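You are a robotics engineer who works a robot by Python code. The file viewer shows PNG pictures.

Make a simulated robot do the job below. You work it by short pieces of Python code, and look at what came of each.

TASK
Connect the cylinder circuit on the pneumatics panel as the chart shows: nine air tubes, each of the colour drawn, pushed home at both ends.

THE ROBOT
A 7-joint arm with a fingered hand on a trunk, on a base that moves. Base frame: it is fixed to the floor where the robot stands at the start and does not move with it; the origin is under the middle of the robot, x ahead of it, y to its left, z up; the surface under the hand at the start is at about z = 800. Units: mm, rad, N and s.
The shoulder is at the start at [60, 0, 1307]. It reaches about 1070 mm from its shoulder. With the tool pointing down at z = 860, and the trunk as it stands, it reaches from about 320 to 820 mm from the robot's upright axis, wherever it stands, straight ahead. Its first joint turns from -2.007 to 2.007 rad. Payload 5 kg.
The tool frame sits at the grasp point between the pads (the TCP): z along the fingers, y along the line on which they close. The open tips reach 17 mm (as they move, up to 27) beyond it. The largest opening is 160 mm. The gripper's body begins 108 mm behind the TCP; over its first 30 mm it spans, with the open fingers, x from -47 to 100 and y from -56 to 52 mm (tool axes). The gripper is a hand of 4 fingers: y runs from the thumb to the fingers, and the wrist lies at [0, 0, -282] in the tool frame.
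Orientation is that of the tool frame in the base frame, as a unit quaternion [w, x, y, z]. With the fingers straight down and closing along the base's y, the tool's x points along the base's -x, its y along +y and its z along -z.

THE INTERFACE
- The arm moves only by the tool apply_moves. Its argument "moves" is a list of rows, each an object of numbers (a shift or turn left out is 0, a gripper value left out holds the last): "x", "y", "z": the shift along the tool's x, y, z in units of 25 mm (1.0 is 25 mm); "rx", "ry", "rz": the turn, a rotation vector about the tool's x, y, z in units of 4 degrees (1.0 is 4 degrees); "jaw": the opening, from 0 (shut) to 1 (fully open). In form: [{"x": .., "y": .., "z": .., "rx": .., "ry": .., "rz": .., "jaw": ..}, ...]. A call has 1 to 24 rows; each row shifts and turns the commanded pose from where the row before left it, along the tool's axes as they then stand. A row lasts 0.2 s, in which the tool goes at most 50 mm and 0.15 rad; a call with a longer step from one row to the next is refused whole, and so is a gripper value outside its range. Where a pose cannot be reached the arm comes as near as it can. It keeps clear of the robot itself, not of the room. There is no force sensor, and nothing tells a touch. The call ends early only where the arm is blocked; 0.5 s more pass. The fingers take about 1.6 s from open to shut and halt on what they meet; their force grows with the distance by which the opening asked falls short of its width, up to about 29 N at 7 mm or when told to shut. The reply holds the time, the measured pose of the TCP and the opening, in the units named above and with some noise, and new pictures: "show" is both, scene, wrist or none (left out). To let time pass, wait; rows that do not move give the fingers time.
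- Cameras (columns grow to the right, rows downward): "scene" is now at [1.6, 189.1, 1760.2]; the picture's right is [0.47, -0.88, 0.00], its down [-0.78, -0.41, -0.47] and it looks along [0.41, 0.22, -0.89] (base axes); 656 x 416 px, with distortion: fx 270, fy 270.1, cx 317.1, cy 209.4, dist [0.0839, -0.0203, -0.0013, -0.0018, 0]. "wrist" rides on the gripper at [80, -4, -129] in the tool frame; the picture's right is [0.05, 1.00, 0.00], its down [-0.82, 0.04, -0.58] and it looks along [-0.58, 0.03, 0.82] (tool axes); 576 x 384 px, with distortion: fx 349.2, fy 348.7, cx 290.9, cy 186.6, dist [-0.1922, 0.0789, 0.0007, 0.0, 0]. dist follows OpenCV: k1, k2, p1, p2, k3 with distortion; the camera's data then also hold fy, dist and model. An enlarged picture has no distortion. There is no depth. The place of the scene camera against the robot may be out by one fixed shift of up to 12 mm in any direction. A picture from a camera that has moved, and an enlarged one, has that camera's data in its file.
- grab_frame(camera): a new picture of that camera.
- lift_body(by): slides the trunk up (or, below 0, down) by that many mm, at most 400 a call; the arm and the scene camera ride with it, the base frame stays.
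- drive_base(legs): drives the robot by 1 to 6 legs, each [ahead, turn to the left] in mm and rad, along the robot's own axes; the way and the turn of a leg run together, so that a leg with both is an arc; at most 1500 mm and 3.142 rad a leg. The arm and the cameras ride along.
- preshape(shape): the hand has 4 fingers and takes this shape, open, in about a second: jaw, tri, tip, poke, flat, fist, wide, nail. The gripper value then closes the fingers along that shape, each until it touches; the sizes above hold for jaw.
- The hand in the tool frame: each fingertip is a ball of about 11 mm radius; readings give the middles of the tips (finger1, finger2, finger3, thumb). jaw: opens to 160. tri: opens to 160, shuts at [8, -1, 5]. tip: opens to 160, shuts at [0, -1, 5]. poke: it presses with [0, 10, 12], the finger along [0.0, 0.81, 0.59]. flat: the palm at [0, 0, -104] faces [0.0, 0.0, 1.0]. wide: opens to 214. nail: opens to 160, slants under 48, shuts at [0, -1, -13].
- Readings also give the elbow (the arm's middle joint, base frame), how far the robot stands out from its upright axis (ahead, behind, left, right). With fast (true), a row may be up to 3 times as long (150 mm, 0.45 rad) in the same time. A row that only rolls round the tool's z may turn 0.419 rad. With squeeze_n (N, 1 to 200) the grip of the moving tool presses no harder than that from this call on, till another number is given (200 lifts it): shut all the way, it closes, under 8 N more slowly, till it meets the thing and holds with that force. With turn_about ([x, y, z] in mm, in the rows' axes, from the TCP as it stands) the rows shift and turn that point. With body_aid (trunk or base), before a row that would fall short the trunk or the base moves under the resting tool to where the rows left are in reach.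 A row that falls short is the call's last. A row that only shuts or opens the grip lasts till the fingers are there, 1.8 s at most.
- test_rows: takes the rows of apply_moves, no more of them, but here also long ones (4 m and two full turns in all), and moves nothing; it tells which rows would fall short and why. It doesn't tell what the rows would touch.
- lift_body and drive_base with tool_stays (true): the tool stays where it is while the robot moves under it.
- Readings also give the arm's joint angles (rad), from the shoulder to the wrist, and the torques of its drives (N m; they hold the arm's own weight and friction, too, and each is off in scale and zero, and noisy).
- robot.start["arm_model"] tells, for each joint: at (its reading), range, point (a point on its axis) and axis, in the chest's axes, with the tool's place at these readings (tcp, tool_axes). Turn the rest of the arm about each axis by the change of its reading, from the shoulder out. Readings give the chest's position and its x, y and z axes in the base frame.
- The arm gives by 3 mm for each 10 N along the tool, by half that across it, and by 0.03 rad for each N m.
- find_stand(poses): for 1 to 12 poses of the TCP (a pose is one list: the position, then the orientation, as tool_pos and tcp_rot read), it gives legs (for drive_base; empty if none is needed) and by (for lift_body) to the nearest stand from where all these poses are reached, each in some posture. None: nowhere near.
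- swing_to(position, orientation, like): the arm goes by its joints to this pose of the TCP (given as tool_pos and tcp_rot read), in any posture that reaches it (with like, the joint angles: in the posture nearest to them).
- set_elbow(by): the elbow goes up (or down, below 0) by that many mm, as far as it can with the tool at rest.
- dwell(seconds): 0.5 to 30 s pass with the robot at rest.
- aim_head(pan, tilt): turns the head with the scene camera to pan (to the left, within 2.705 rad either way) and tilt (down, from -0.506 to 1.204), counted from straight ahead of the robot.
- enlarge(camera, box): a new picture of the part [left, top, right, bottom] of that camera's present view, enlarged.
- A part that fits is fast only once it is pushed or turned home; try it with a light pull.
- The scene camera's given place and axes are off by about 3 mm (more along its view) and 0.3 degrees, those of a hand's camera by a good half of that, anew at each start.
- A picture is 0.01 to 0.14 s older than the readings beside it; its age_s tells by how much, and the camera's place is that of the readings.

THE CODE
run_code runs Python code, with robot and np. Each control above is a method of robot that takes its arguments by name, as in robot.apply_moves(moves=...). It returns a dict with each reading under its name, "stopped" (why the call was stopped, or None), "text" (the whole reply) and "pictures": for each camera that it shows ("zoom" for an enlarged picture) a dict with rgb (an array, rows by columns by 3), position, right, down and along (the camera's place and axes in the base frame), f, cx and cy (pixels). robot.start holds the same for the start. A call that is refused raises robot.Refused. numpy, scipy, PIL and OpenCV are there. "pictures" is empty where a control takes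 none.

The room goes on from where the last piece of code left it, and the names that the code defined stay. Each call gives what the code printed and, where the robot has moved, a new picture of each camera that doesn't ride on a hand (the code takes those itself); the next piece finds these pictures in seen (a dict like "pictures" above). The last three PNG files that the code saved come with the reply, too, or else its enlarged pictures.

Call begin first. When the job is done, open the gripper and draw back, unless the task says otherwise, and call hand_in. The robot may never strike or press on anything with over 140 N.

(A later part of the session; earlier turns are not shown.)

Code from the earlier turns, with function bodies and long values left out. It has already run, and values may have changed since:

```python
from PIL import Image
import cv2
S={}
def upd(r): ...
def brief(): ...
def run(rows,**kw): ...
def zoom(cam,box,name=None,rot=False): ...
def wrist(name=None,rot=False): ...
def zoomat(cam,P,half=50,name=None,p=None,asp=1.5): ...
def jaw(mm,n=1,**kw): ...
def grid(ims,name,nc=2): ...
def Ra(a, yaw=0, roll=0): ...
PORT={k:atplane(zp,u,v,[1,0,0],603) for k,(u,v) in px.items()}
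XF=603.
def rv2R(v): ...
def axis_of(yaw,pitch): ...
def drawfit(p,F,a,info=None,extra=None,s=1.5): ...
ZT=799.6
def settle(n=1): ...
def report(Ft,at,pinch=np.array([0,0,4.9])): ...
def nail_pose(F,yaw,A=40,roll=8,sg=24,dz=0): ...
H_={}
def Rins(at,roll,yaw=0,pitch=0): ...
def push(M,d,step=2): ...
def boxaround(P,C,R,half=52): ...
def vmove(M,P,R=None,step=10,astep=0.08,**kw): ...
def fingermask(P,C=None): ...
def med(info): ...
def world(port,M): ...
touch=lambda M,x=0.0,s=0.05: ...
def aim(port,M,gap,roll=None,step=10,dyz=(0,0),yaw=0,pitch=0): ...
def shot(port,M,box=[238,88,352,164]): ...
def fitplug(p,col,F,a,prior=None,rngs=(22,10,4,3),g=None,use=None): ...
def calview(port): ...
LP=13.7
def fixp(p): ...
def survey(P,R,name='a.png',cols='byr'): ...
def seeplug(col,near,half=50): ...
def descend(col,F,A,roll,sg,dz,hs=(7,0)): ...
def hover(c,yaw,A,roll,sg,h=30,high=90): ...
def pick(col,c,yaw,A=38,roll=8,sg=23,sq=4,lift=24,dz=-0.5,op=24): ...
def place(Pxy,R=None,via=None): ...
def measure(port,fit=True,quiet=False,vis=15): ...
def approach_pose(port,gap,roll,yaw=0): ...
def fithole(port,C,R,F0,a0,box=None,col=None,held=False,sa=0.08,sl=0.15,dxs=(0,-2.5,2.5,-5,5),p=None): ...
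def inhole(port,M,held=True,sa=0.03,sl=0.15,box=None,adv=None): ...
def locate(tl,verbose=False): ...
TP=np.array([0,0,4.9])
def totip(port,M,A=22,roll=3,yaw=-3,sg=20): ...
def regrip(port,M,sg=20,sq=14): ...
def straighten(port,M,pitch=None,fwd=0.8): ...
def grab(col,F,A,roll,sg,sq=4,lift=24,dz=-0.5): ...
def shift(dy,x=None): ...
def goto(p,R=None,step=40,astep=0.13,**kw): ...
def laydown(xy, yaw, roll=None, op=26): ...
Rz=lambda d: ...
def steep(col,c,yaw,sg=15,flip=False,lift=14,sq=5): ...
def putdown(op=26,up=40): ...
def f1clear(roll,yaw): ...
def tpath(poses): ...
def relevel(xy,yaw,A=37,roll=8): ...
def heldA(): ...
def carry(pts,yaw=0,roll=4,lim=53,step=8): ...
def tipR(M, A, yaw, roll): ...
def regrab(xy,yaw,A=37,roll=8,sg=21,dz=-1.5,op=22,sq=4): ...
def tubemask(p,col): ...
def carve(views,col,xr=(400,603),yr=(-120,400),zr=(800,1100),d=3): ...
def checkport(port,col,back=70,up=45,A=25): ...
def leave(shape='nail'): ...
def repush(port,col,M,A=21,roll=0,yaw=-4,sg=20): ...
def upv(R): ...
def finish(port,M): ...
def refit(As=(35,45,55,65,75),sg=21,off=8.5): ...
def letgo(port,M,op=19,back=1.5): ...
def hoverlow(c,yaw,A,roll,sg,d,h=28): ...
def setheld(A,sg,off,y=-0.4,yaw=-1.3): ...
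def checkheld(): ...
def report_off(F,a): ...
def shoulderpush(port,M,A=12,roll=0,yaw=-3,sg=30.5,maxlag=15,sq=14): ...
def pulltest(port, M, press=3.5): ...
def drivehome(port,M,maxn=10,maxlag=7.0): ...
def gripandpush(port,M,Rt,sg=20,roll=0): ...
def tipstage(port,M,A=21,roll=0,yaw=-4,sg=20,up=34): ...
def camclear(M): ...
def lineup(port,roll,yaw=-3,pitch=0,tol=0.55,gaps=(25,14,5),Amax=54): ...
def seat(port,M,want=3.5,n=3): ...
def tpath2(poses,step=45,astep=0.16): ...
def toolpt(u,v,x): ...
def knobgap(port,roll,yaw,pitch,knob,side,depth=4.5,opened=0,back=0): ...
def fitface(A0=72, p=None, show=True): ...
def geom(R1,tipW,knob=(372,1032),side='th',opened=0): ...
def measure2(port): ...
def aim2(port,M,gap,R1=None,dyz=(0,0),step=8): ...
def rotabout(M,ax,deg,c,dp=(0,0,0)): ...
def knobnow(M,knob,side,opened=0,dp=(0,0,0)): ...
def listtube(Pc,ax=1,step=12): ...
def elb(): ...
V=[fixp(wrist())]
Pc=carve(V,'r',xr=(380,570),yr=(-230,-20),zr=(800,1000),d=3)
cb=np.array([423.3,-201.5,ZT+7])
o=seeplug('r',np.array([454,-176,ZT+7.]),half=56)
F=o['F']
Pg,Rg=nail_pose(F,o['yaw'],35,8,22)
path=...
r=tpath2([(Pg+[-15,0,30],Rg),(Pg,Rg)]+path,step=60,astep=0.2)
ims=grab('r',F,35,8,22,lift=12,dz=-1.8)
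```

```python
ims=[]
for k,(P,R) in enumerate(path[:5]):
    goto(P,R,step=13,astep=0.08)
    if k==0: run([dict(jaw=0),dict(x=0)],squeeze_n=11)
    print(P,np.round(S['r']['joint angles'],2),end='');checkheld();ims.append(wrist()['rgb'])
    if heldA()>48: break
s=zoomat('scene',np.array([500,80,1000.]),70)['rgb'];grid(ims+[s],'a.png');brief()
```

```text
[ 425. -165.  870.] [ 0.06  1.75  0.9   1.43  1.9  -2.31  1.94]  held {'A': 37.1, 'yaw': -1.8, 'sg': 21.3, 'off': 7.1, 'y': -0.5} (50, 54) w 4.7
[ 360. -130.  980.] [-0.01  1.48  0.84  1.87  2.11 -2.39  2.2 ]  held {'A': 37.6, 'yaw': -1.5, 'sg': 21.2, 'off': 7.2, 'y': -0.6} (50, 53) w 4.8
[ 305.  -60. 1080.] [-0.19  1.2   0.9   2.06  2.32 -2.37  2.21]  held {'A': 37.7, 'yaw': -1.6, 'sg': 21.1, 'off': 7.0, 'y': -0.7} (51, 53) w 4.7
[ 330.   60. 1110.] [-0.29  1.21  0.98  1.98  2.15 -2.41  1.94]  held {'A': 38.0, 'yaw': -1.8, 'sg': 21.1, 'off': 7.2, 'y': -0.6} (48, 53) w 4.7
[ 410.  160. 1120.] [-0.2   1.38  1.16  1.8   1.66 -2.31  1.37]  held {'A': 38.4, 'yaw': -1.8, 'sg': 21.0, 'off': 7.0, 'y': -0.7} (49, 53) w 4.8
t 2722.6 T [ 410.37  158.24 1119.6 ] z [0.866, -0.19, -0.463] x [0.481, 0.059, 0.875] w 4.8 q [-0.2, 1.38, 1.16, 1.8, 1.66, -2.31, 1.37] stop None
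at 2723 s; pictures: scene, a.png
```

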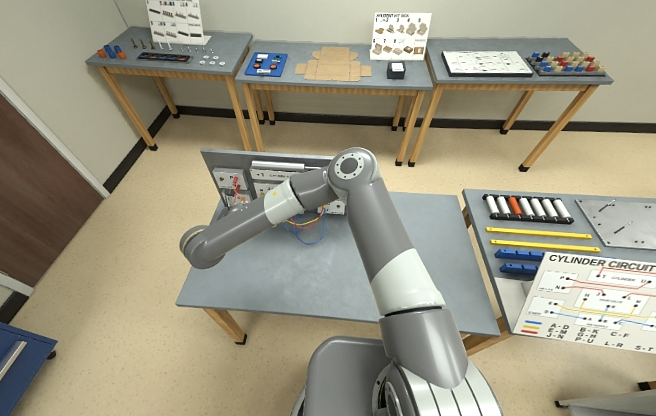

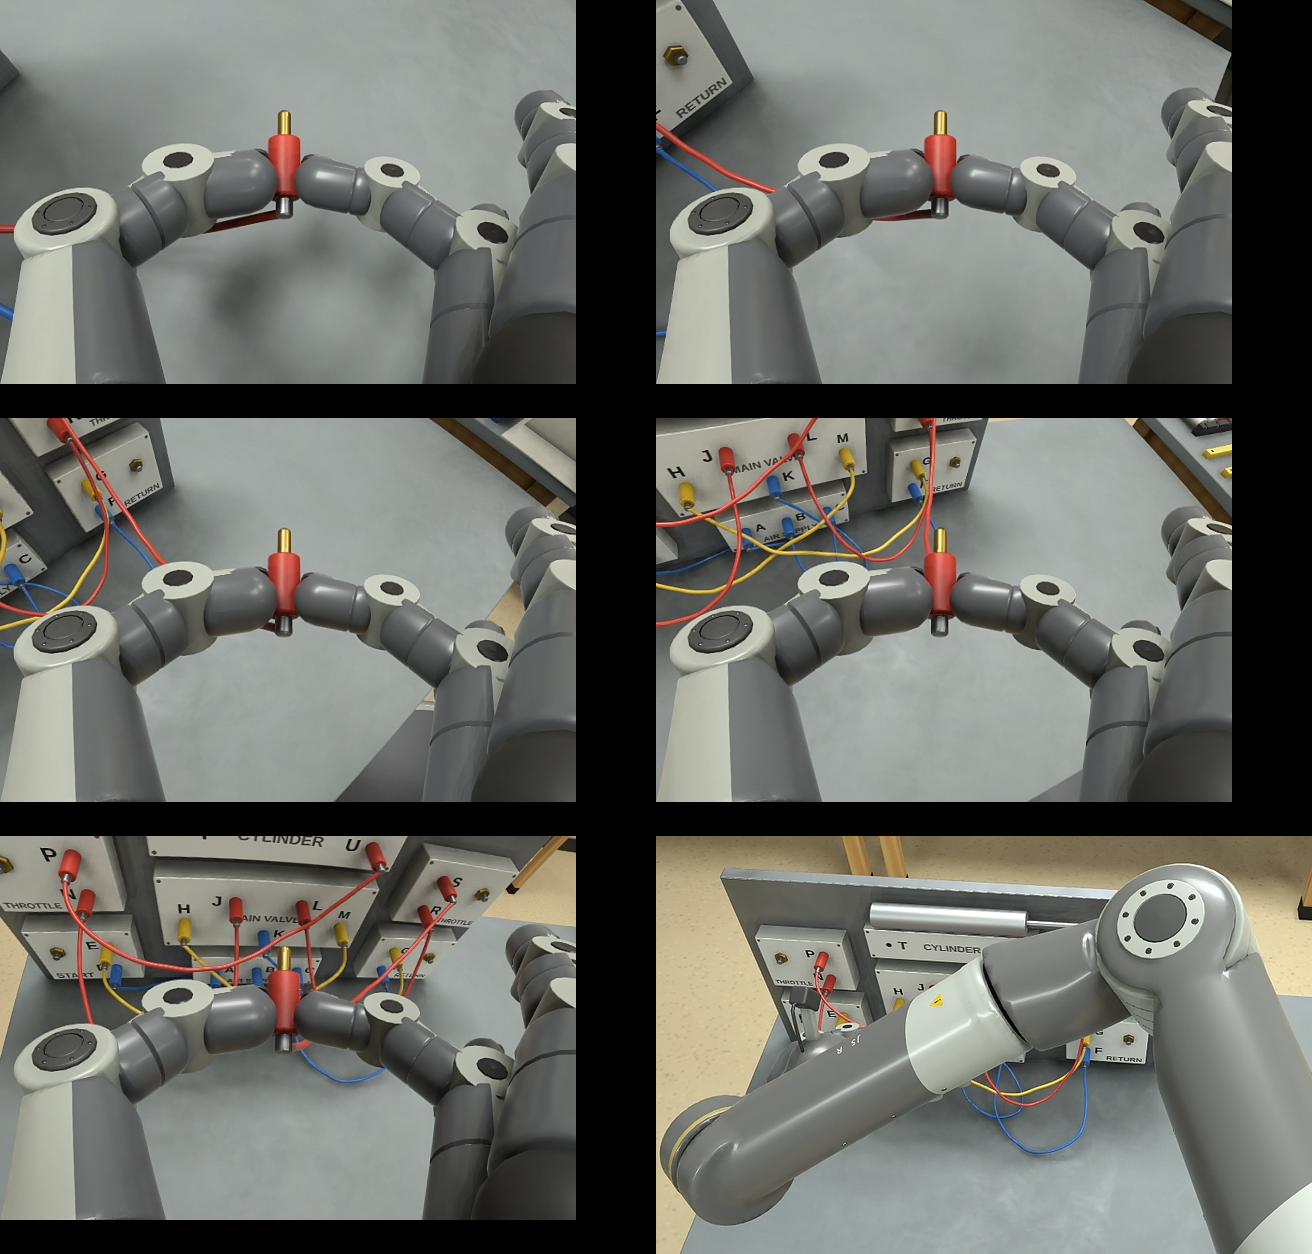

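```python
goto(*path[5],step=12,astep=0.07);checkheld();print(f1clear(7,-6),f1clear(7,-5))
R1=Rins(H_['a'],7,-5,3);P1=PORT['T']+[-36,0,0]-R1@(H_['F']+LP*H_['a'])
r=tpath2([(P1,R1),(P1+[42,0,0],R1),(P1+[48,0,0],Ra(20,-4,12)),(P1+[36,0,0],Ra(12,-3,12))]);assert 'would fall short' not in r
goto(P1,R1,step=10,astep=0.06);checkheld()
M=lineup('T',7,-5,3,Amax=56)
grid([cv2.resize(H_['img'],(576,384)),wrist()['rgb']],'a.png');brief()
```

```text
held {'A': 38.9, 'yaw': -1.5, 'sg': 21.0, 'off': 7.4, 'y': -0.7} (50, 53) w 5.0
{'f1': array([ -5.3, -96.9,  33.3]), 'f3': array([-54.4, -98.5, -13.5]), 'cam': np.float64(-39.9)} {'f1': array([ -3.7, -97.1,  33.3]), 'f3': array([-52.7, -99.4, -13.5]), 'cam': np.float64(-40.8)}
6 every row is in reach
  held {'A': 39.2, 'yaw': -1.4, 'sg': 21.4, 'off': 8.4, 'y': -0.7} (43, 53) w 5.0
  t2727.3 tip-port [-34.63   3.15  -5.04] yaw/pitch [-5.6  2.8] marks 9 0.59 | hand [39.3, -1.4, 21.5, 8.7, -0.7] (43, 53) w 5.0 tq4 -1.88
  t2728.2 tip-port [-23.78  -1.25  -2.63] yaw/pitch [-3.3  3.7] marks 7 0.95 | hand [39.9, -1.6, 21.7, 9.6, -0.6] (48, 54) w 5.0 tq4 -2.08
  t2728.9 tip-port [-19.33  -1.74   8.44] yaw/pitch [-6.   2.5] marks 27 0.08 | hand [39.1, -1.4, 21.1, 7.6, -0.7] (49, 53) w 5.0 tq4 -1.7
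  t2729.9 tip-port [-5.53  1.21  1.33] yaw/pitch [-5.   3.2] marks 20 0.08 | hand [39.3, -1.4, 21.0, 7.6, -0.8] (50, 53) w 5.0 tq4 -2.02
  t2730.4 tip-port [-1.78 -0.75 -0.76] yaw/pitch [-5.1  2.8] marks 20 0.08 | hand [38.9, -1.2, 21.0, 7.4, -0.8] (50, 53) w 5.0 tq4 -1.86
  t2730.9 tip-port [-2.85  0.58 -0.03] yaw/pitch [-5.   3.1] marks 19 0.08 | hand [39.2, -1.3, 21.0, 7.5, -0.8] (50, 53) w 5.0 tq4 -2.54
  t2731.6 tip-port [-2.6  -0.76  0.62] yaw/pitch [-5.1  2.9] marks 20 0.07 | hand [39.0, -1.2, 21.0, 7.4, -0.8] (50, 53) w 5.0 tq4 -2.01
  t2732.1 tip-port [-2.5  -0.76 -0.77] yaw/pitch [-5.1  2.9] marks 20 0.08 | hand [39.0, -1.2, 21.0, 7.4, -0.8] (50, 53) w 5.0 tq4 -2.49
  t2732.6 tip-port [-2.54  0.98 -0.22] yaw/pitch [-5.  3.] marks 20 0.08 | hand [39.1, -1.3, 21.0, 7.5, -0.8] (50, 53) w 5.0 tq4 -2.35
  t2733.2 tip-port [-2.1  -0.28  0.81] yaw/pitch [-5.1  2.9] marks 20 0.08 | hand [39.0, -1.2, 21.0, 7.4, -0.8] (50, 53) w 5.0 tq4 -2.16
  f1 [ 584.82  117.54 1098.67] camera gap 51.0
t 2733.2 T [ 581.24  215.56 1062.1 ] z [0.796, -0.162, -0.583] x [0.593, 0.022, 0.805] w 5.0 q [-0.28, 1.6, 1.25, 1.13, 1.25, -1.71, 0.65] stop None
at 2733 s; pictures: scene, a.png
```

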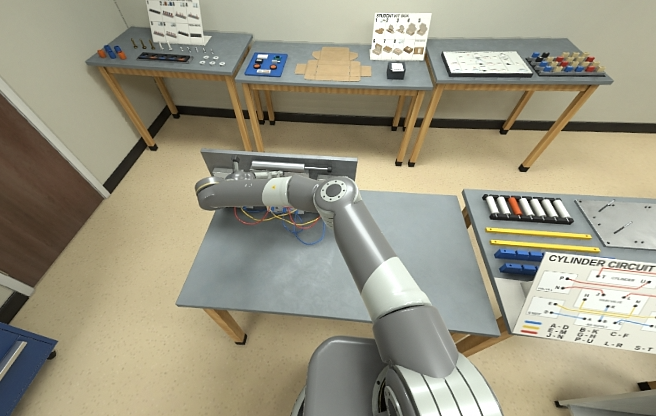

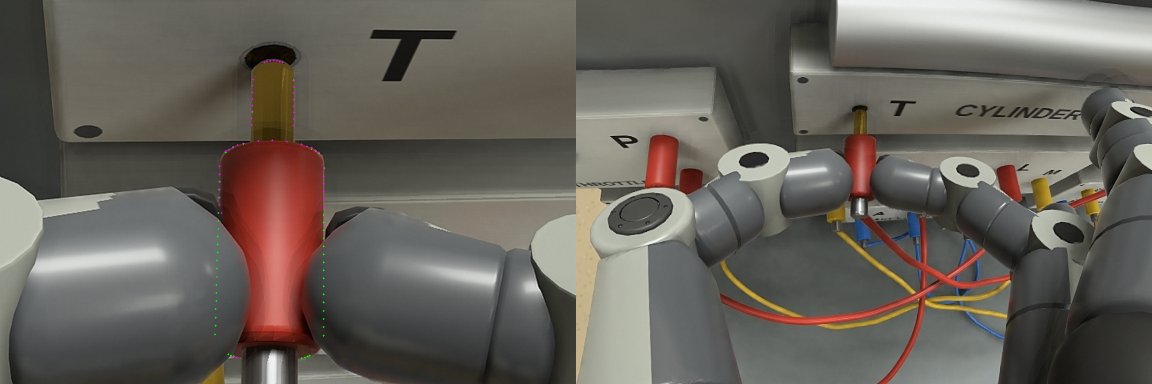

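```python
M['e'][1:]*=0.6
M,ims=seat('T',M,want=3.4);grid(ims+[wrist()['rgb']],'a.png');print(M['tp']+M['tR']@np.array(S['r']['fingertips'][0]))
```

```text
t2734.0 depth 1.2 hand moved [ 3.26 -0.05 -0.74] off [-0.2   0.07] yaw/pitch [-5.   3.4] marks 19 | [39.4, -1.3, 21.0, 7.6, -0.8] 37 13 w 5.0 tq4 -2.52
  t2734.3 depth 1.9 hand moved [ 0.88  0.41 -0.44] off [0.08 0.04] yaw/pitch [-5.5  4.2] marks 19 | [40.2, -0.7, 20.8, 7.6, -0.9] 35 13 w 5.1 tq4 -3.26
  t2735.0 depth 2.4 hand moved [ 2.31  0.09 -0.26] off [0.09 0.01] yaw/pitch [-5.8  6.7] marks 19 | [42.7, -0.3, 18.6, 8.6, -0.8] 30 13 w 4.9 tq4 -3.72
[ 590.48  119.57 1097.94]
at 2735 s; pictures: scene, a.png
```

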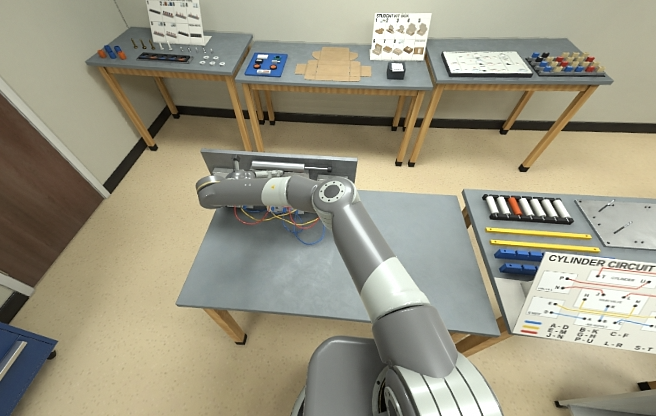

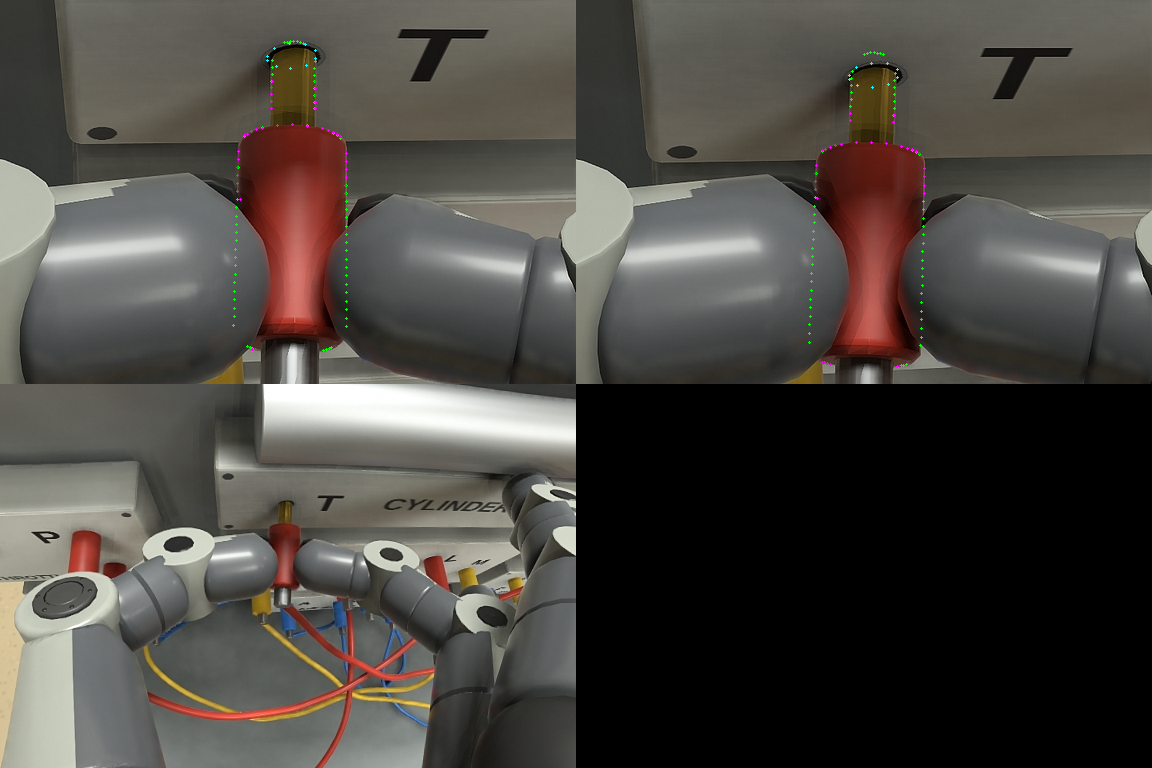

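```python
ims=[]
c=M['tp']+M['tR']@np.array([0,0,-4.]);dR=rv2R(np.radians([0,0,-1.2]));vmove(M,c+dR@(M['tp']-c)+[-0.3,-1.7,2.2],dR@M['tR'],step=2.5,astep=0.04);settle()
M['a']=axis_of(np.radians(-3.5),np.radians(4));M=inhole('T',M,held=False,sa=0.04);ims.append(M['img'])
if M['d']<3.2:
    push(M,[1.3,0,0]);settle();M=inhole('T',M,held=False,sa=0.04);ims.append(M['img'])
grid(ims,'a.png');print(M['tp']+M['tR']@np.array(S['r']['fingertips'][0]))
```

```text
t2736.1 depth 2.4 hand moved [-0.1  -0.9   2.11] off [0.02 0.08] yaw/pitch [-3.7  2.4] marks 15 | [38.8, -4.0, 19.1, 8.4, -0.3] 30 13 w 4.4 tq4 -3.75
  t2737.0 depth 2.9 hand moved [ 0.49 -0.09 -0.17] off [0.05 0.05] yaw/pitch [-3.5  2.6] marks 15 | [39.1, -4.3, 19.0, 8.4, -0.3] 30 13 w 4.4 tq4 -4.79
[ 591.27  120.08 1097.79]
at 2737 s; pictures: scene, a.png
```

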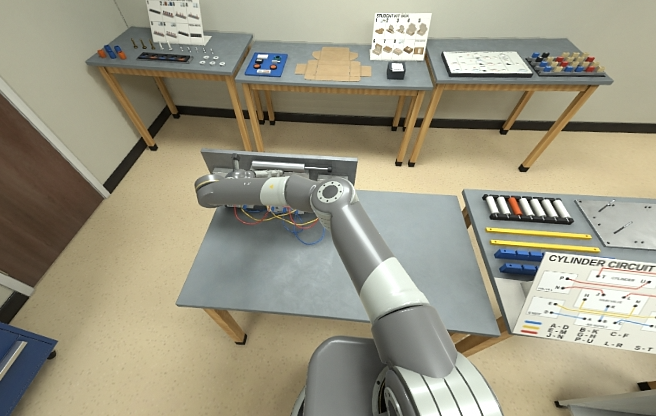

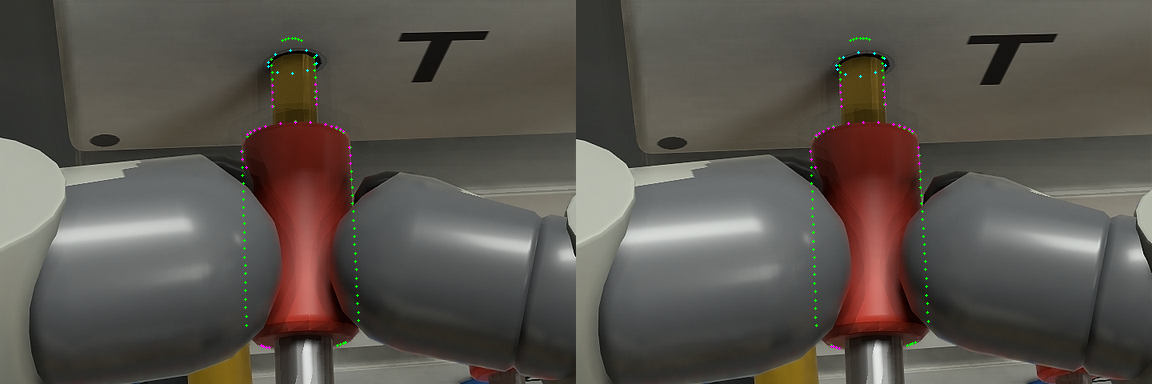

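```python
c=M['tp']+M['tR']@np.array([0,0,-4.]);dR=rv2R(np.radians([0,0,-0.9]));vmove(M,c+dR@(M['tp']-c)+[0.8,0,0],dR@M['tR'],step=2.5,astep=0.04);settle()
M=inhole('T',M,held=False,sa=0.04);print(M['tp']+M['tR']@np.array(S['r']['fingertips'][0]))
assert M['d']>2.7
push(M,[-0.3,0,-0.6]);M=letgo('T',M,back=1.2)
grid([M['img'],wrist()['rgb']],'a.png')
assert M['d']>2.0 and M['info']['n']>35
M=tipstage('T',M,A=20,roll=11,yaw=-4);brief()
```

```text
t2737.8 depth 3.3 hand moved [0.56 0.4  0.21] off [0.11 0.05] yaw/pitch [-4.4  2. ] marks 15 | [38.5, -4.0, 19.0, 8.2, -0.3] 30 12 w 4.4 tq4 -4.76
[ 590.9   120.3  1097.71]
  t2740.3 depth 3.4 hand moved [ 0.67 -1.56 -0.72] off [0.08 0.07] yaw/pitch [-3.  4.] marks 18 | [40.5, -5.4, 18.0, 8.4, -1.0] 63 13 w 18.8 tq4 -2.46
  t2750.0 depth 3.8 hand moved [-1.04 -0.81  2.61] off [0.19 0.57] yaw/pitch [-1.9  7.9] marks 9 | [20.2, -5.1, 27.6, 31.0, -0.6] 70 13 w 26.8 tq4 -3.09
  t2751.6 depth 3.5 hand moved [ 11.92  -5.91 -29.85] off [0.25 0.84] yaw/pitch [-2.   7.9] marks 13 | [20.6, -4.3, 19.5, 1.0, -0.1] 61 10 w 26.8 tq4 -3.4
  t2752.4 depth 3.6 hand moved [-1.22  0.42  0.6 ] off [0.27 0.81] yaw/pitch [-1.9  7.9] marks 13 | [21.1, -3.7, 20.7, 0.2, 0.2] 66 10 w 26.8 tq4 -3.98
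  t2754.8 depth 4.6 hand moved [ 0.37 -0.22  0.01] off [0.07 0.45] yaw/pitch [ 3.2 11. ] marks 12 | [25.1, -8.0, 21.1, 2.2, 2.3] 37 13 w 10.5 tq4 -3.71
  t2756.0 depth 4.6 hand moved [-0.38  0.57  0.39] off [0.03 0.25] yaw/pitch [-0.9  1.4] marks 13 | [23.5, -7.6, 21.4, 2.5, 2.5] 27 11 w 10.6 tq4 -3.46
  f1 centre at home [ 578.5  130.1 1113.4]
  t2756.6 depth 5.7 hand moved [1.06 0.85 0.15] off [-0.03  0.13] yaw/pitch [-2.3  2.7] marks 13 | [24.5, -5.9, 21.5, 3.4, 2.5] 21 12 w 10.6 tq4 -4.59
  t2757.0 depth 6.3 hand moved [ 0.98  0.3  -0.12] off [-0.06  0.1 ] yaw/pitch [-3.1  3.2] marks 13 | [24.9, -5.0, 21.2, 3.5, 2.5] 22 12 w 11.0 tq4 -6.37
  t2757.5 depth 7.0 hand moved [ 1.42  0.68 -0.22] off [-0.04  0.04] yaw/pitch [-4.6  3.2] marks 13 | [24.6, -3.5, 20.6, 3.3, 2.5] 22 12 w 11.9 tq4 -7.37
  t2757.9 depth 7.1 hand moved [ 0.95  0.21 -0.41] off [-0.02  0.04] yaw/pitch [-5.4  2.4] marks 13 | [23.7, -2.8, 19.8, 2.5, 2.6] 28 12 w 12.4 tq4 -8.67
  resists, lag 7.6
  t2760.4 depth 4.6 hand moved [ 0.45 -2.15  1.12] off [0.3  0.79] yaw/pitch [-1.8  2.1] marks 14 | [24.1, -6.5, 16.6, 2.5, 1.8] 62 12 w 25.3 tq4 -3.55
Traceback (most recent call last):
  File "code276", line 7, in <module>
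    M=tipstage('T',M,A=20,roll=11,yaw=-4);brief()
  File "code182", line 34, in tipstage
    return gripandpush(port,M,tipR(M,A,yaw,roll),sg,roll)
  File "code182", line 23, in gripandpush
    push(M,[-M['lag']+0.5,0,0],step=3);jaw(24,2,squeeze_n=200);M=inhole(port,M,held=False,sa=0.1,sl=0.3);assert M['info']['n']>40 and M['d']>6
                                                                                                                ^^^^^^^^^^^^^^^^^^^^^^^^^^^^^^
AssertionError
at 2760 s; pictures: scene, a.png
```

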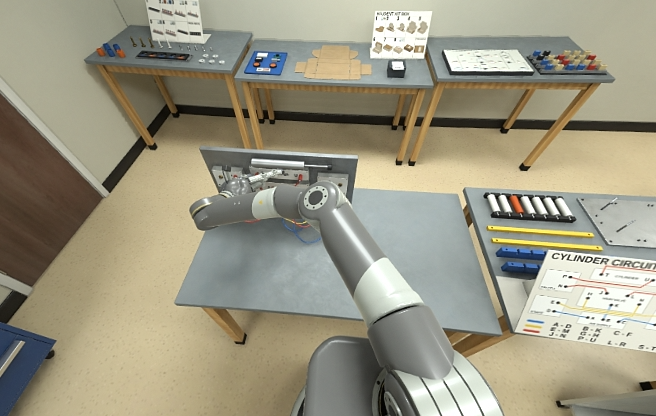

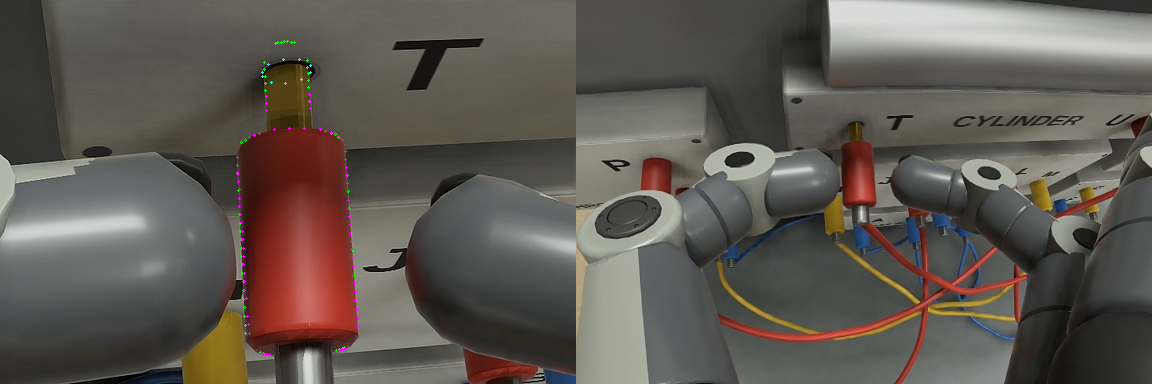

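```python
def steerhome(port,M,maxn=9,maxlag=8.5,gain=0.7):
    ims=[M['img']];x0=M['tp'][0];cmd=0
    for k in range(maxn):
        L=np.linalg.norm(PORT[port]-(M['tp']+M['tR']@TP));yw=np.arctan2(M['a'][1],M['a'][0]);pt=np.arcsin(M['a'][2])-np.radians(1.5)
        push(M,[2.5,np.clip(gain*L*yw,-1.5,1.5)-0.4,np.clip(0.5*L*pt,-1,1)],step=3.5);cmd+=2.5;M=inhole(port,M,sa=0.025,sl=0.15);lag=cmd-(M['tp'][0]-x0)
        if M['info']['n']<12: M['d']=0;print('  LOST');break
        if M['d']>13.0: break
        if lag>maxlag or report(M['tR'].T@(M['F']-M['tp']),M['tR'].T@M['a'],TP)['sg']<16: print('  resists, lag',round(lag,1));break
    ims.append(M['img']);M['lag']=lag;return M,ims
M=inhole('T',M,held=False,sa=0.1,sl=0.3);ims=[M['img']]
Rt=tipR(M,19,-3,10)
for k in range(4):
    Pc=M['F']-21*M['a'];e=Pc-Rt@TP-M['tp']
    if k>0 and np.linalg.norm(e[1:])<0.9 and abs(e[0])<1.5: break
    vmove(M,M['tp']+e*(1 if k==0 else 0.7),Rt,step=8,astep=0.06);settle();M=inhole('T',M,held=False,sa=0.3,sl=0.4);assert M['info']['n']>35
jaw(0,1,squeeze_n=6);run([dict(jaw=0)]+[dict(x=0)],squeeze_n=14);M=inhole('T',M,held=False,sa=0.06,sl=0.3)
M=straighten('T',M,pitch=float(np.degrees(np.arcsin(M['a'][2])))-1.5)
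M,im2=steerhome('T',M);grid(ims+im2+[wrist()['rgb']],'a.png')
```

```text
t2760.4 depth 4.5 hand moved [-11.58   5.33   4.69] off [0.31 0.82] yaw/pitch [-1.8  2. ] marks 14 | [24.1, -6.5, 16.5, 2.4, 1.8] 68 12 w 25.3 tq4 -3.55
  t2761.7 depth 4.8 hand moved [-4.57 -2.68 -3.12] off [0.33 0.94] yaw/pitch [-1.6  3.5] marks 17 | [20.9, -2.8, 21.2, 0.1, -0.1] 63 11 w 23.5 tq4 -3.88
  t2764.1 depth 5.2 hand moved [ 0.4  -0.03 -0.01] off [0.08 0.21] yaw/pitch [5.  6.2] marks 16 | [24.9, -8.8, 20.9, 2.8, 3.0] 24 12 w 7.8 tq4 -3.14
  t2765.3 depth 5.2 hand moved [ 0.16  0.52 -0.44] off [0.21 0.18] yaw/pitch [-1.3  1.8] marks 13 | [25.0, -7.3, 20.8, 2.6, 2.9] 26 11 w 7.8 tq4 -4.32
  t2765.8 depth 6.0 hand moved [0.59 0.08 0.07] off [0.11 0.12] yaw/pitch [-1.   3.5] marks 13 | [26.8, -7.3, 20.9, 3.6, 3.1] 26 12 w 7.8 tq4 -5.4
  t2766.3 depth 8.6 hand moved [ 2.25 -0.68  0.63] off [-0.07  0.15] yaw/pitch [0.5 4.3] marks 13 | [27.9, -8.6, 21.0, 4.5, 3.1] 28 13 w 7.8 tq4 -5.18
  t2766.7 depth 9.0 hand moved [ 0.6  -0.01  0.18] off [-0.09  0.14] yaw/pitch [1.1 4.9] marks 13 | [28.7, -9.0, 20.8, 4.9, 3.3] 27 13 w 8.2 tq4 -7.28
  t2767.1 depth 9.2 hand moved [0.43 0.25 0.44] off [-0.16  0.12] yaw/pitch [0.7 4.5] marks 13 | [28.3, -8.6, 20.6, 5.2, 3.4] 27 13 w 8.3 tq4 -8.21
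  t2767.6 depth 9.4 hand moved [1.01 0.48 0.11] off [-0.1   0.12] yaw/pitch [1.2 4.9] marks 13 | [28.9, -9.0, 19.7, 5.5, 4.0] 26 13 w 9.3 tq4 -9.67
  t2768.2 depth 12.9 hand moved [ 8.45 -1.63  4.65] off [ 0. -0.] yaw/pitch [1.1 5. ] marks 11 | [28.6, -9.0, 14.4, 9.1, 1.3] 2 0 w 8.0 tq4 -5.44
  LOST
at 2768 s; pictures: scene, a.png
```

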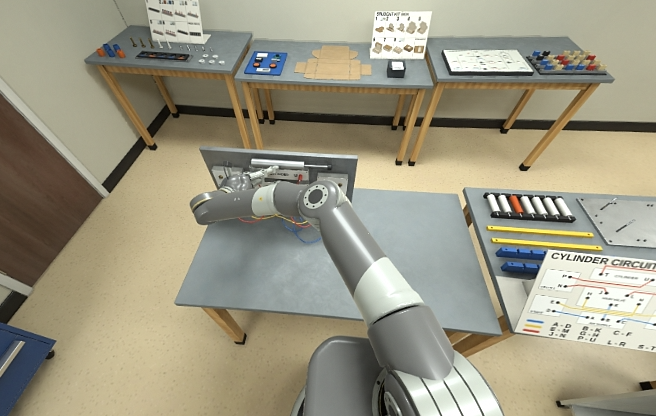

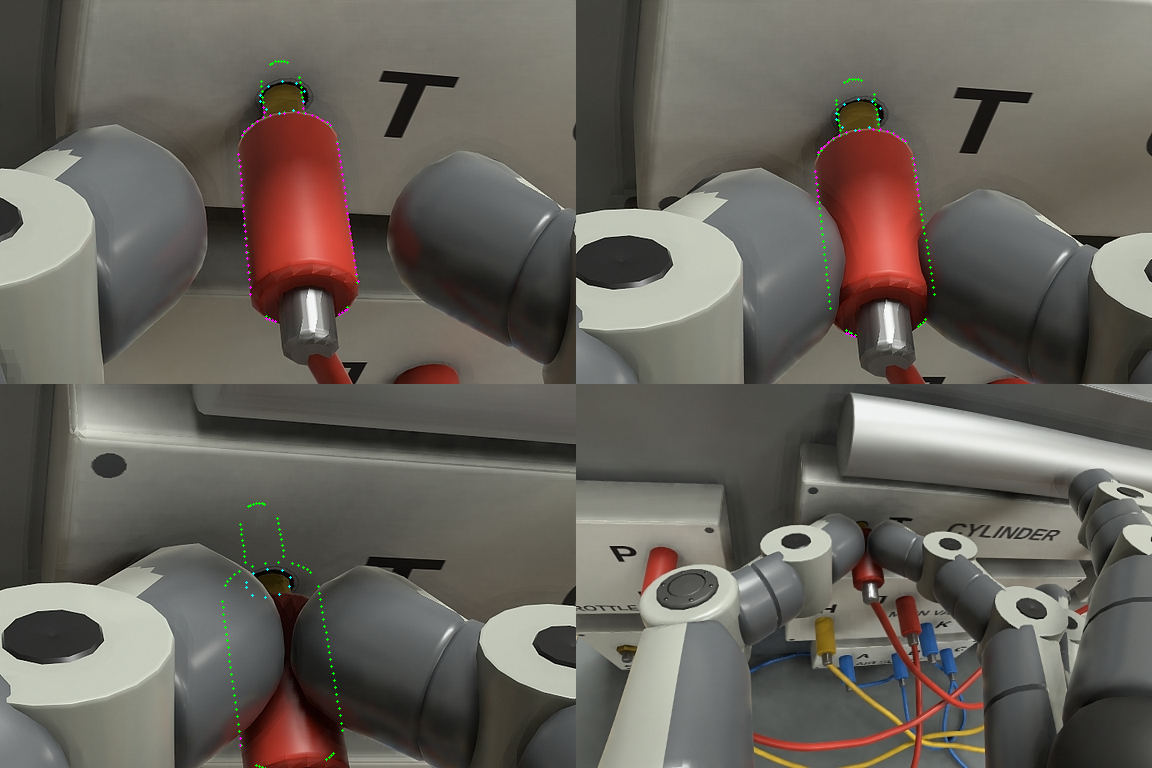

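```python
jaw(26,2,squeeze_n=200);push(M,[-12,0,2],step=5);settle()
M0=dict(F=PORT['T']+[-8,0,-0.5],a=axis_of(0,np.radians(5)),tp=M['tp'])
M=inhole('T',M0,held=False,sa=0.15,sl=0.4);grid([M['img'],wrist()['rgb']],'a.png')
```

```text
t2771.2 depth 7.6 hand moved [-9.44 -0.94  0.84] off [0.08 0.75] yaw/pitch [1.7 5.7] marks 14 | [29.5, -9.6, 18.4, 10.2, 0.4] 67 13 w 27.5 tq4 -2.84
at 2771 s; pictures: scene, a.png
```

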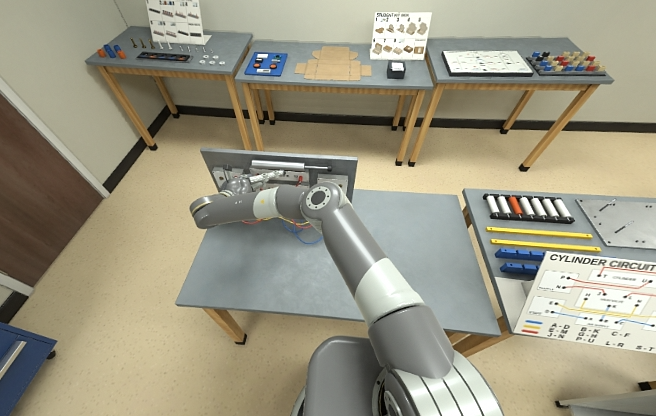

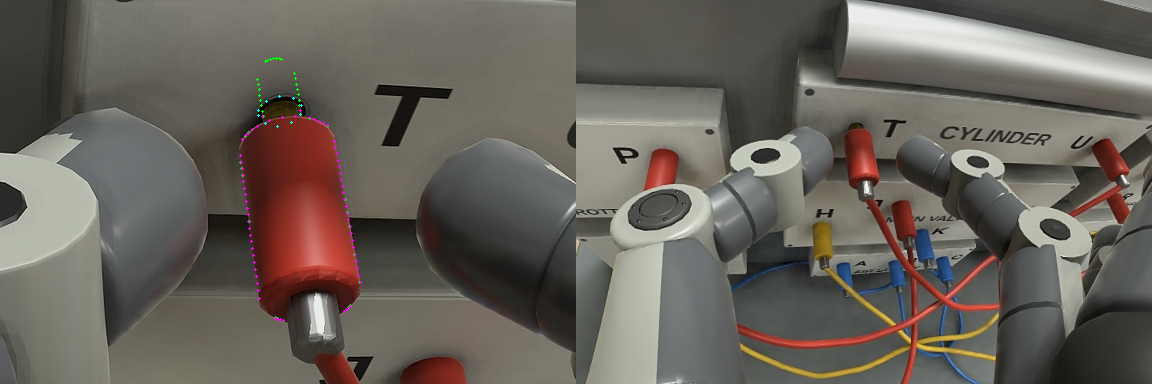

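```python
M=shoulderpush('T',M,A=12,roll=9,yaw=-2)
if M['d']>13: M=pulltest('T',M);grid([M['img'],wrist()['rgb']],'c.png')
brief()
```

```text
t2773.3 depth 8.2 hand moved [-11.45  -1.04   5.21] off [-0.03  0.34] yaw/pitch [1.5 6.6] marks 8 | [19.0, -2.6, 29.1, 18.1, -0.4] 64 12 w 26.9 tq4 -3.41
  t2774.5 depth 7.8 hand moved [ -0.04  -3.16 -16.9 ] off [0.04 0.65] yaw/pitch [1.5 6.1] marks 17 | [18.4, -2.6, 30.8, 0.3, -0.9] 62 11 w 26.9 tq4 -3.28
  t2777.1 depth 8.0 hand moved [-0.6   0.44 -0.26] off [-0.11  0.17] yaw/pitch [1.6 3. ] marks 19 | [15.4, -3.2, 31.6, 1.2, 0.1] 40 10 w 6.6 tq4 -3.99
  f1 centre at home [ 565.3  109.2 1111.5]
  t2777.6 depth 8.3 hand moved [ 0.55  0.92 -0.17] off [0.02 0.04] yaw/pitch [0.6 3.3] marks 18 | [15.5, -2.1, 31.3, 1.1, 0.2] 39 10 w 6.6 tq4 -5.66
  t2778.2 depth 9.0 hand moved [0.91 1.06 0.17] off [0.17 0.02] yaw/pitch [-1.2  3.4] marks 19 | [15.4, -0.4, 31.1, 1.0, -0.0] 39 10 w 7.1 tq4 -6.66
  t2778.6 depth 9.3 hand moved [ 0.67  0.14 -0.31] off [0.15 0.01] yaw/pitch [-1.3  3.7] marks 18 | [15.7, -0.2, 30.7, 1.1, 0.1] 39 10 w 7.3 tq4 -8.08
  t2779.3 depth 10.4 hand moved [1.55 0.37 0.23] off [0.18 0.02] yaw/pitch [-1.6  3.4] marks 18 | [15.5, 0.1, 30.3, 1.1, 0.3] 39 10 w 8.0 tq4 -8.76
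  t2779.6 depth 10.5 hand moved [ 0.4  -0.1  -0.23] off [0.16 0.01] yaw/pitch [-1.4  3.4] marks 18 | [15.5, 0.0, 30.0, 1.4, 0.4] 39 10 w 8.2 tq4 -9.6
  t2780.1 depth 14.2 hand moved [ 3.68 -0.38  0.31] off [0.11 0.02] yaw/pitch [-0.7  3.4] marks 17 | [15.7, -0.7, 30.0, 1.3, 0.5] 40 10 w 8.1 tq4 -9.31
  t2782.3 depth 13.9 hand moved [-0.18 -1.72 -0.09] off [-0.04  0.34] yaw/pitch [1.  4.5] marks 17 | [16.9, -2.4, 29.9, 1.2, -0.2] 62 11 w 21.5 tq4 -3.46
  t2785.1 depth 14.4 hand moved [0.3  0.94 0.07] off [0.01 0.1 ] yaw/pitch [0.2 3.4] marks 16 | [15.8, -1.6, 30.0, 1.4, 0.3] 40 10 w 6.0 tq4 -6.52
  t2790.2 depth 14.7 hand moved [10.77 -1.07  0.21] off [-0.15  0.09] yaw/pitch [2.4 4.8] marks 10 | [17.5, -3.7, 19.7, 1.4, 0.1] 30 12 w 9.3 tq4 -3.67
  t2790.7 depth 14.9 hand moved [-0.38 -0.11  0.19] off [-0.15  0.09] yaw/pitch [3.8 5.6] marks 9 | [18.4, -5.0, 20.2, 0.9, 0.4] 28 12 w 9.3 tq4 -1.57
  t2794.3 depth 14.5 hand moved [-12.94   5.16  24.17] off [-0.01  0.12] yaw/pitch [0.5 3.9] marks 7 | [16.2, -1.9, 31.0, 23.9, 0.4] 64 12 w 21.3 tq4 -3.6
T HOME ['D', 'A', 'B', 'K', 'C', 'F', 'M', 'E', 'G', 'H', 'N', 'J', 'L', 'R', 'P', 'U', 'S', 'T']
t 2794.3 T [ 568.88  219.17 1085.4 ] z [0.977, -0.066, -0.205] x [0.212, 0.149, 0.966] w 21.3 q [-0.29, 1.56, 1.01, 1.32, 0.97, -1.85, 0.96] stop None
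at 2794 s; pictures: scene, a.png, c.png
```

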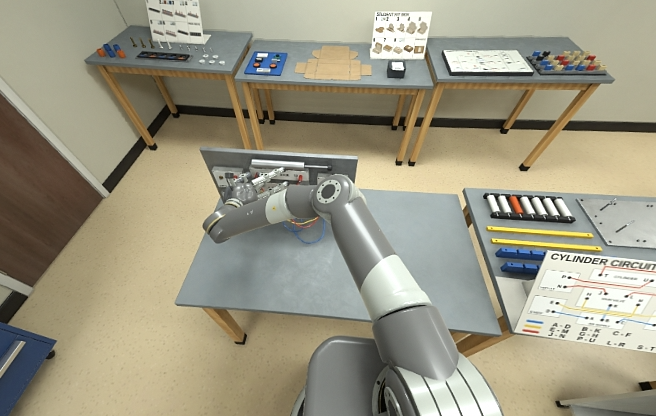

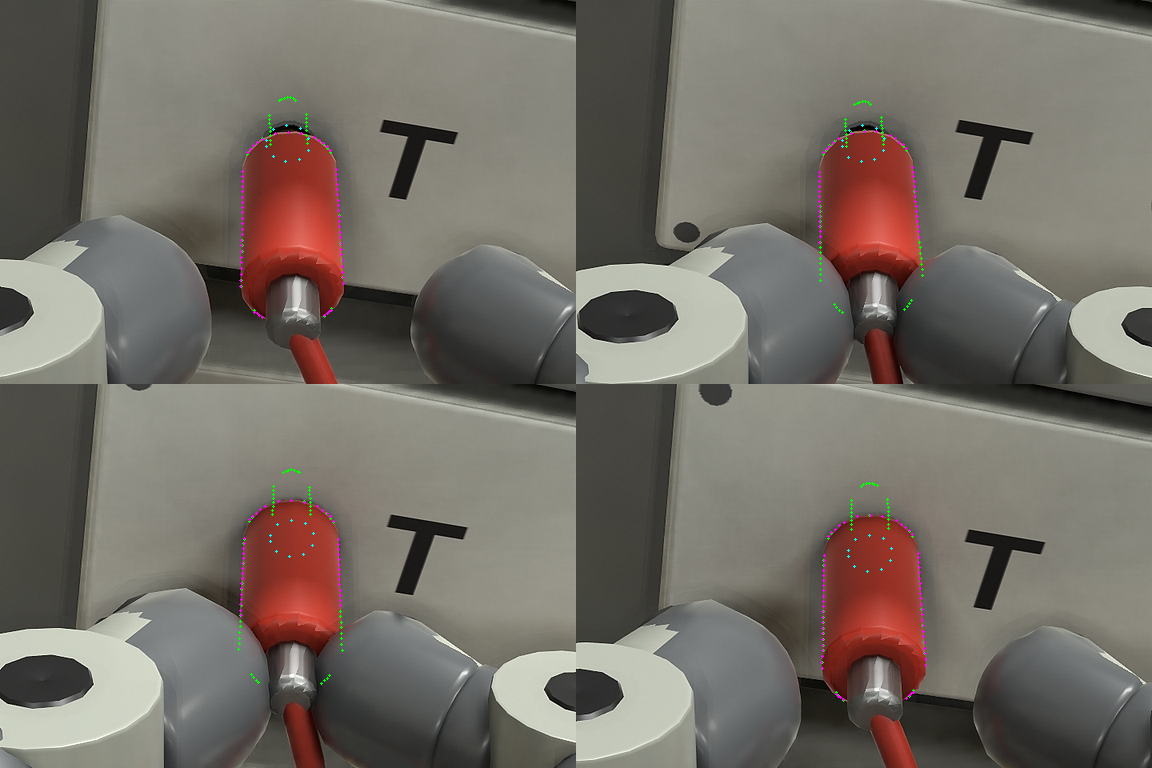

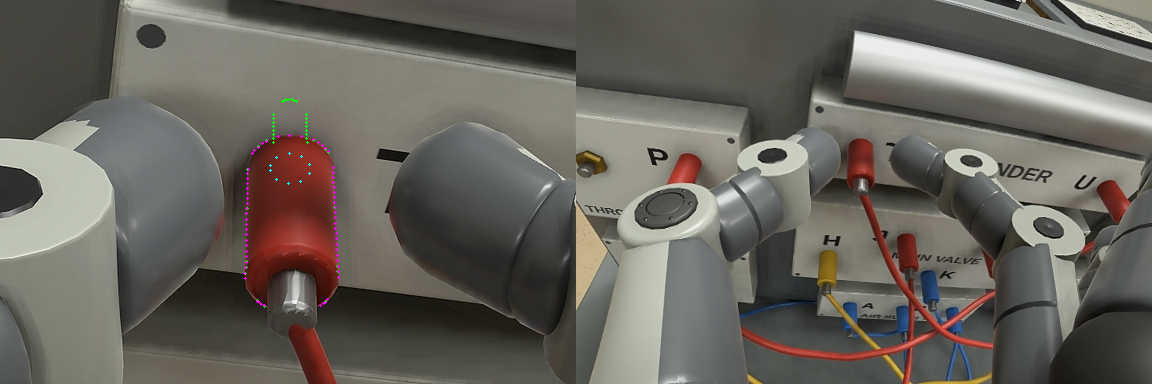

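```python
leave(shape=None);goto([440,220,1125],Ra(20,0),step=20);upd(robot.preshape(shape='jaw'))
COL=dict(zip('ADBKCF','bbbbbb'));COL.update(dict(zip('EMGH','yyyy')));COL.update(dict(zip('JNPULRST','rrrrrrrr')))
r=tpath2([(np.array([405,250,1075.]),Ra(12,0)),(np.array([405,120,1075.]),Ra(12,0)),(np.array([405,-10,1075.]),Ra(12,0))])
goto([405,250,1075],Ra(12,0),step=20);settle();brief()
Image.fromarray(cv2.resize(wrist()['rgb'],None,fx=2,fy=2,interpolation=cv2.INTER_CUBIC)).save('a.png')
```

```text
8 every row is in reach
t 2800.1 T [ 405.27  250.97 1074.2 ] z [0.979, -0.0, -0.204] x [0.204, 0.001, 0.979] w 159.6 q [-0.37, 1.59, 1.06, 1.62, 1.23, -2.34, 1.48] stop None
at 2800 s; pictures: scene, a.png
```

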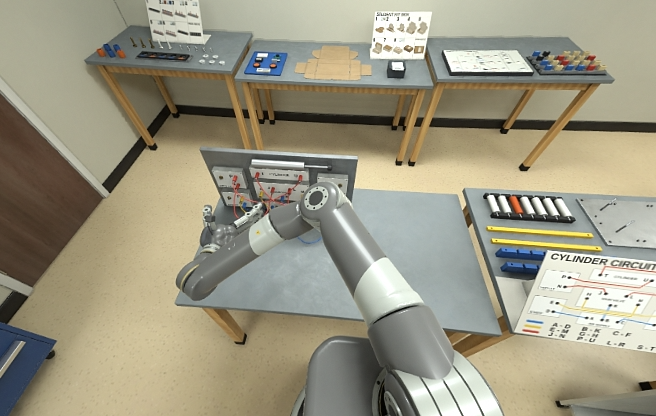

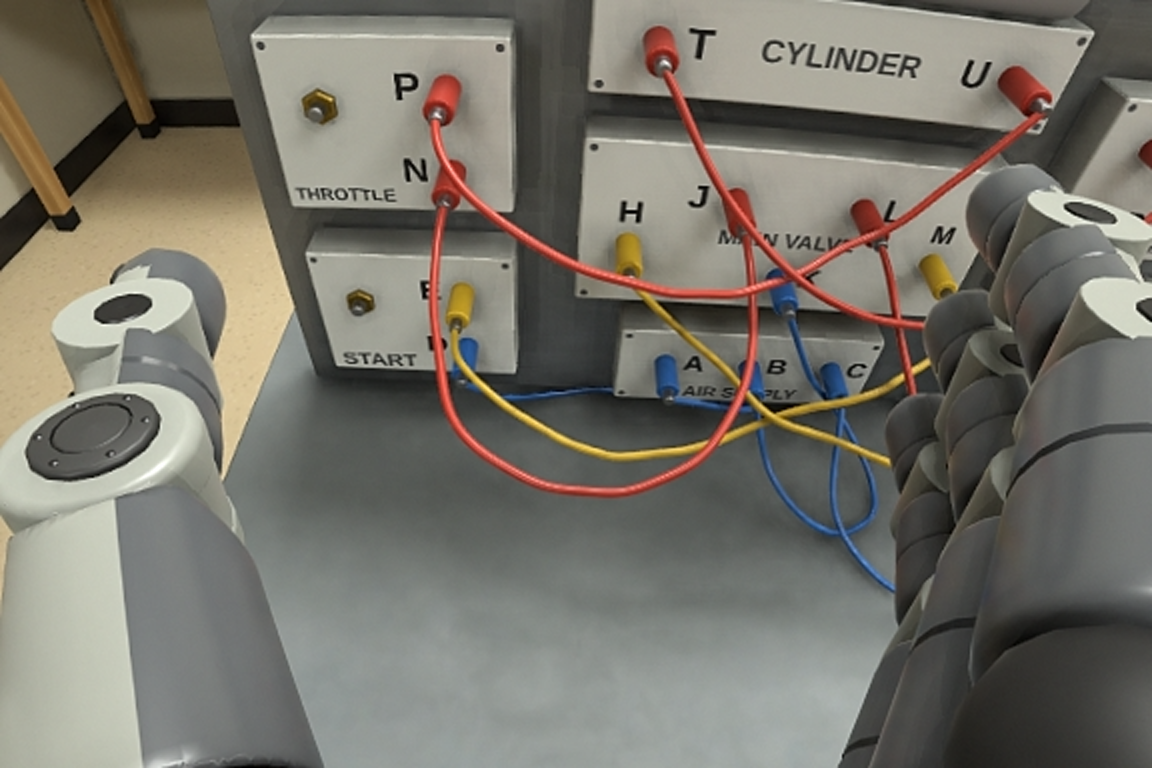

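```python
DEP={}
def depths(ports):
    tl=[zoom('wrist',[0,0,300,200]),zoom('wrist',[276,0,576,200]),zoom('wrist',[150,0,426,184])]
    C,R,n,rm,sd=locate(tl);print('marks',n,round(sd,2));out={}
    for p_ in ports:
        F0=PORT[p_]+[0.5,0,0];a0=np.array([1.,0,0])
        F,a,info,q=fithole(p_,C,R,F0,a0,boxaround(F0-10*a0,C,R,32),col=COL[p_],sa=0.05,sl=0.15,dxs=(0,-2.5,-5))
        d=(F[0]-XF)/a[0]+LP;print(' ',p_,'depth %.1f'%d,'edges',info['n'],info['m'],'yaw/pitch',np.round(np.degrees([np.arctan2(a[1],a[0]),np.arcsin(a[2])]),1))
        DEP.setdefault(p_,[]).append((round(d,1),info['n'],info['m']))
        im=drawfit(q,F,a,info,None,s=1)[:,96:480].copy();cv2.putText(im,'%s %.1f'%(p_,d),(8,30),0,1.0,(255,255,255),2);out[p_]=cv2.resize(im,(288,288),interpolation=cv2.INTER_AREA)
    return out
o1=depths('PNEDTHAU')
goto([405,120,1075],Ra(12,0),step=20);settle();o2=depths('JLKBCMNDH')
goto([405,-20,1075],Ra(12,0),step=20);settle();o3=depths('SRGFUCMBKL')
grid(list(o1.values())+list(o2.values()),'a.png',6);grid(list(o3.values()),'b.png',5)
Image.fromarray(cv2.resize(wrist()['rgb'],None,fx=2,fy=2,interpolation=cv2.INTER_CUBIC)).save('c.png')
```

```text
marks 52 0.15
  P depth 14.7 edges 63 12 yaw/pitch [-1.4  4.9]
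  N depth 14.5 edges 53 10 yaw/pitch [-1.1  4.9]
  E depth 14.4 edges 64 13 yaw/pitch [-0.6  3.3]
  D depth 14.5 edges 44 11 yaw/pitch [0.3 4.4]
  T depth 14.8 edges 60 11 yaw/pitch [1.  3.8]
  H depth 14.5 edges 59 12 yaw/pitch [0.  3.4]
  A depth 14.4 edges 64 13 yaw/pitch [1.1 2.6]
  U depth 13.8 edges 60 13 yaw/pitch [3.8 2. ]
marks 50 0.15
  J depth 14.3 edges 65 13 yaw/pitch [-1.3  4.7]
  L depth 14.3 edges 50 12 yaw/pitch [1.2 4.5]
  K depth 14.4 edges 53 13 yaw/pitch [0.2 4. ]
  B depth 14.1 edges 60 13 yaw/pitch [-0.6  4.7]
  C depth 14.4 edges 27 9 yaw/pitch [1.  4.1]
  M depth 14.3 edges 65 13 yaw/pitch [1.  3.6]
  N depth 14.5 edges 64 13 yaw/pitch [-2.8  3.4]
  D depth 14.5 edges 61 13 yaw/pitch [-1.4  3.8]
  H depth 14.5 edges 65 13 yaw/pitch [-2.3  3.8]
marks 49 0.16
  S depth 14.5 edges 57 10 yaw/pitch [1.8 4.3]
  R depth 14.6 edges 64 12 yaw/pitch [1.  4.2]
  G depth 14.2 edges 60 8 yaw/pitch [-0.1  4.1]
  F depth 14.5 edges 48 6 yaw/pitch [0.4 3.5]
  U depth 14.6 edges 62 12 yaw/pitch [-1.3  4.5]
  C depth 14.5 edges 61 13 yaw/pitch [-0.9  3.3]
  M depth 14.5 edges 65 13 yaw/pitch [-1.5  3.7]
  B depth 13.9 edges 43 10 yaw/pitch [-2.5  4.1]
  K depth 14.4 edges 58 13 yaw/pitch [-1.3  2.4]
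  L depth 14.6 edges 63 12 yaw/pitch [-1.6  4. ]
at 2804 s; pictures: scene, a.png, b.png, c.png
```

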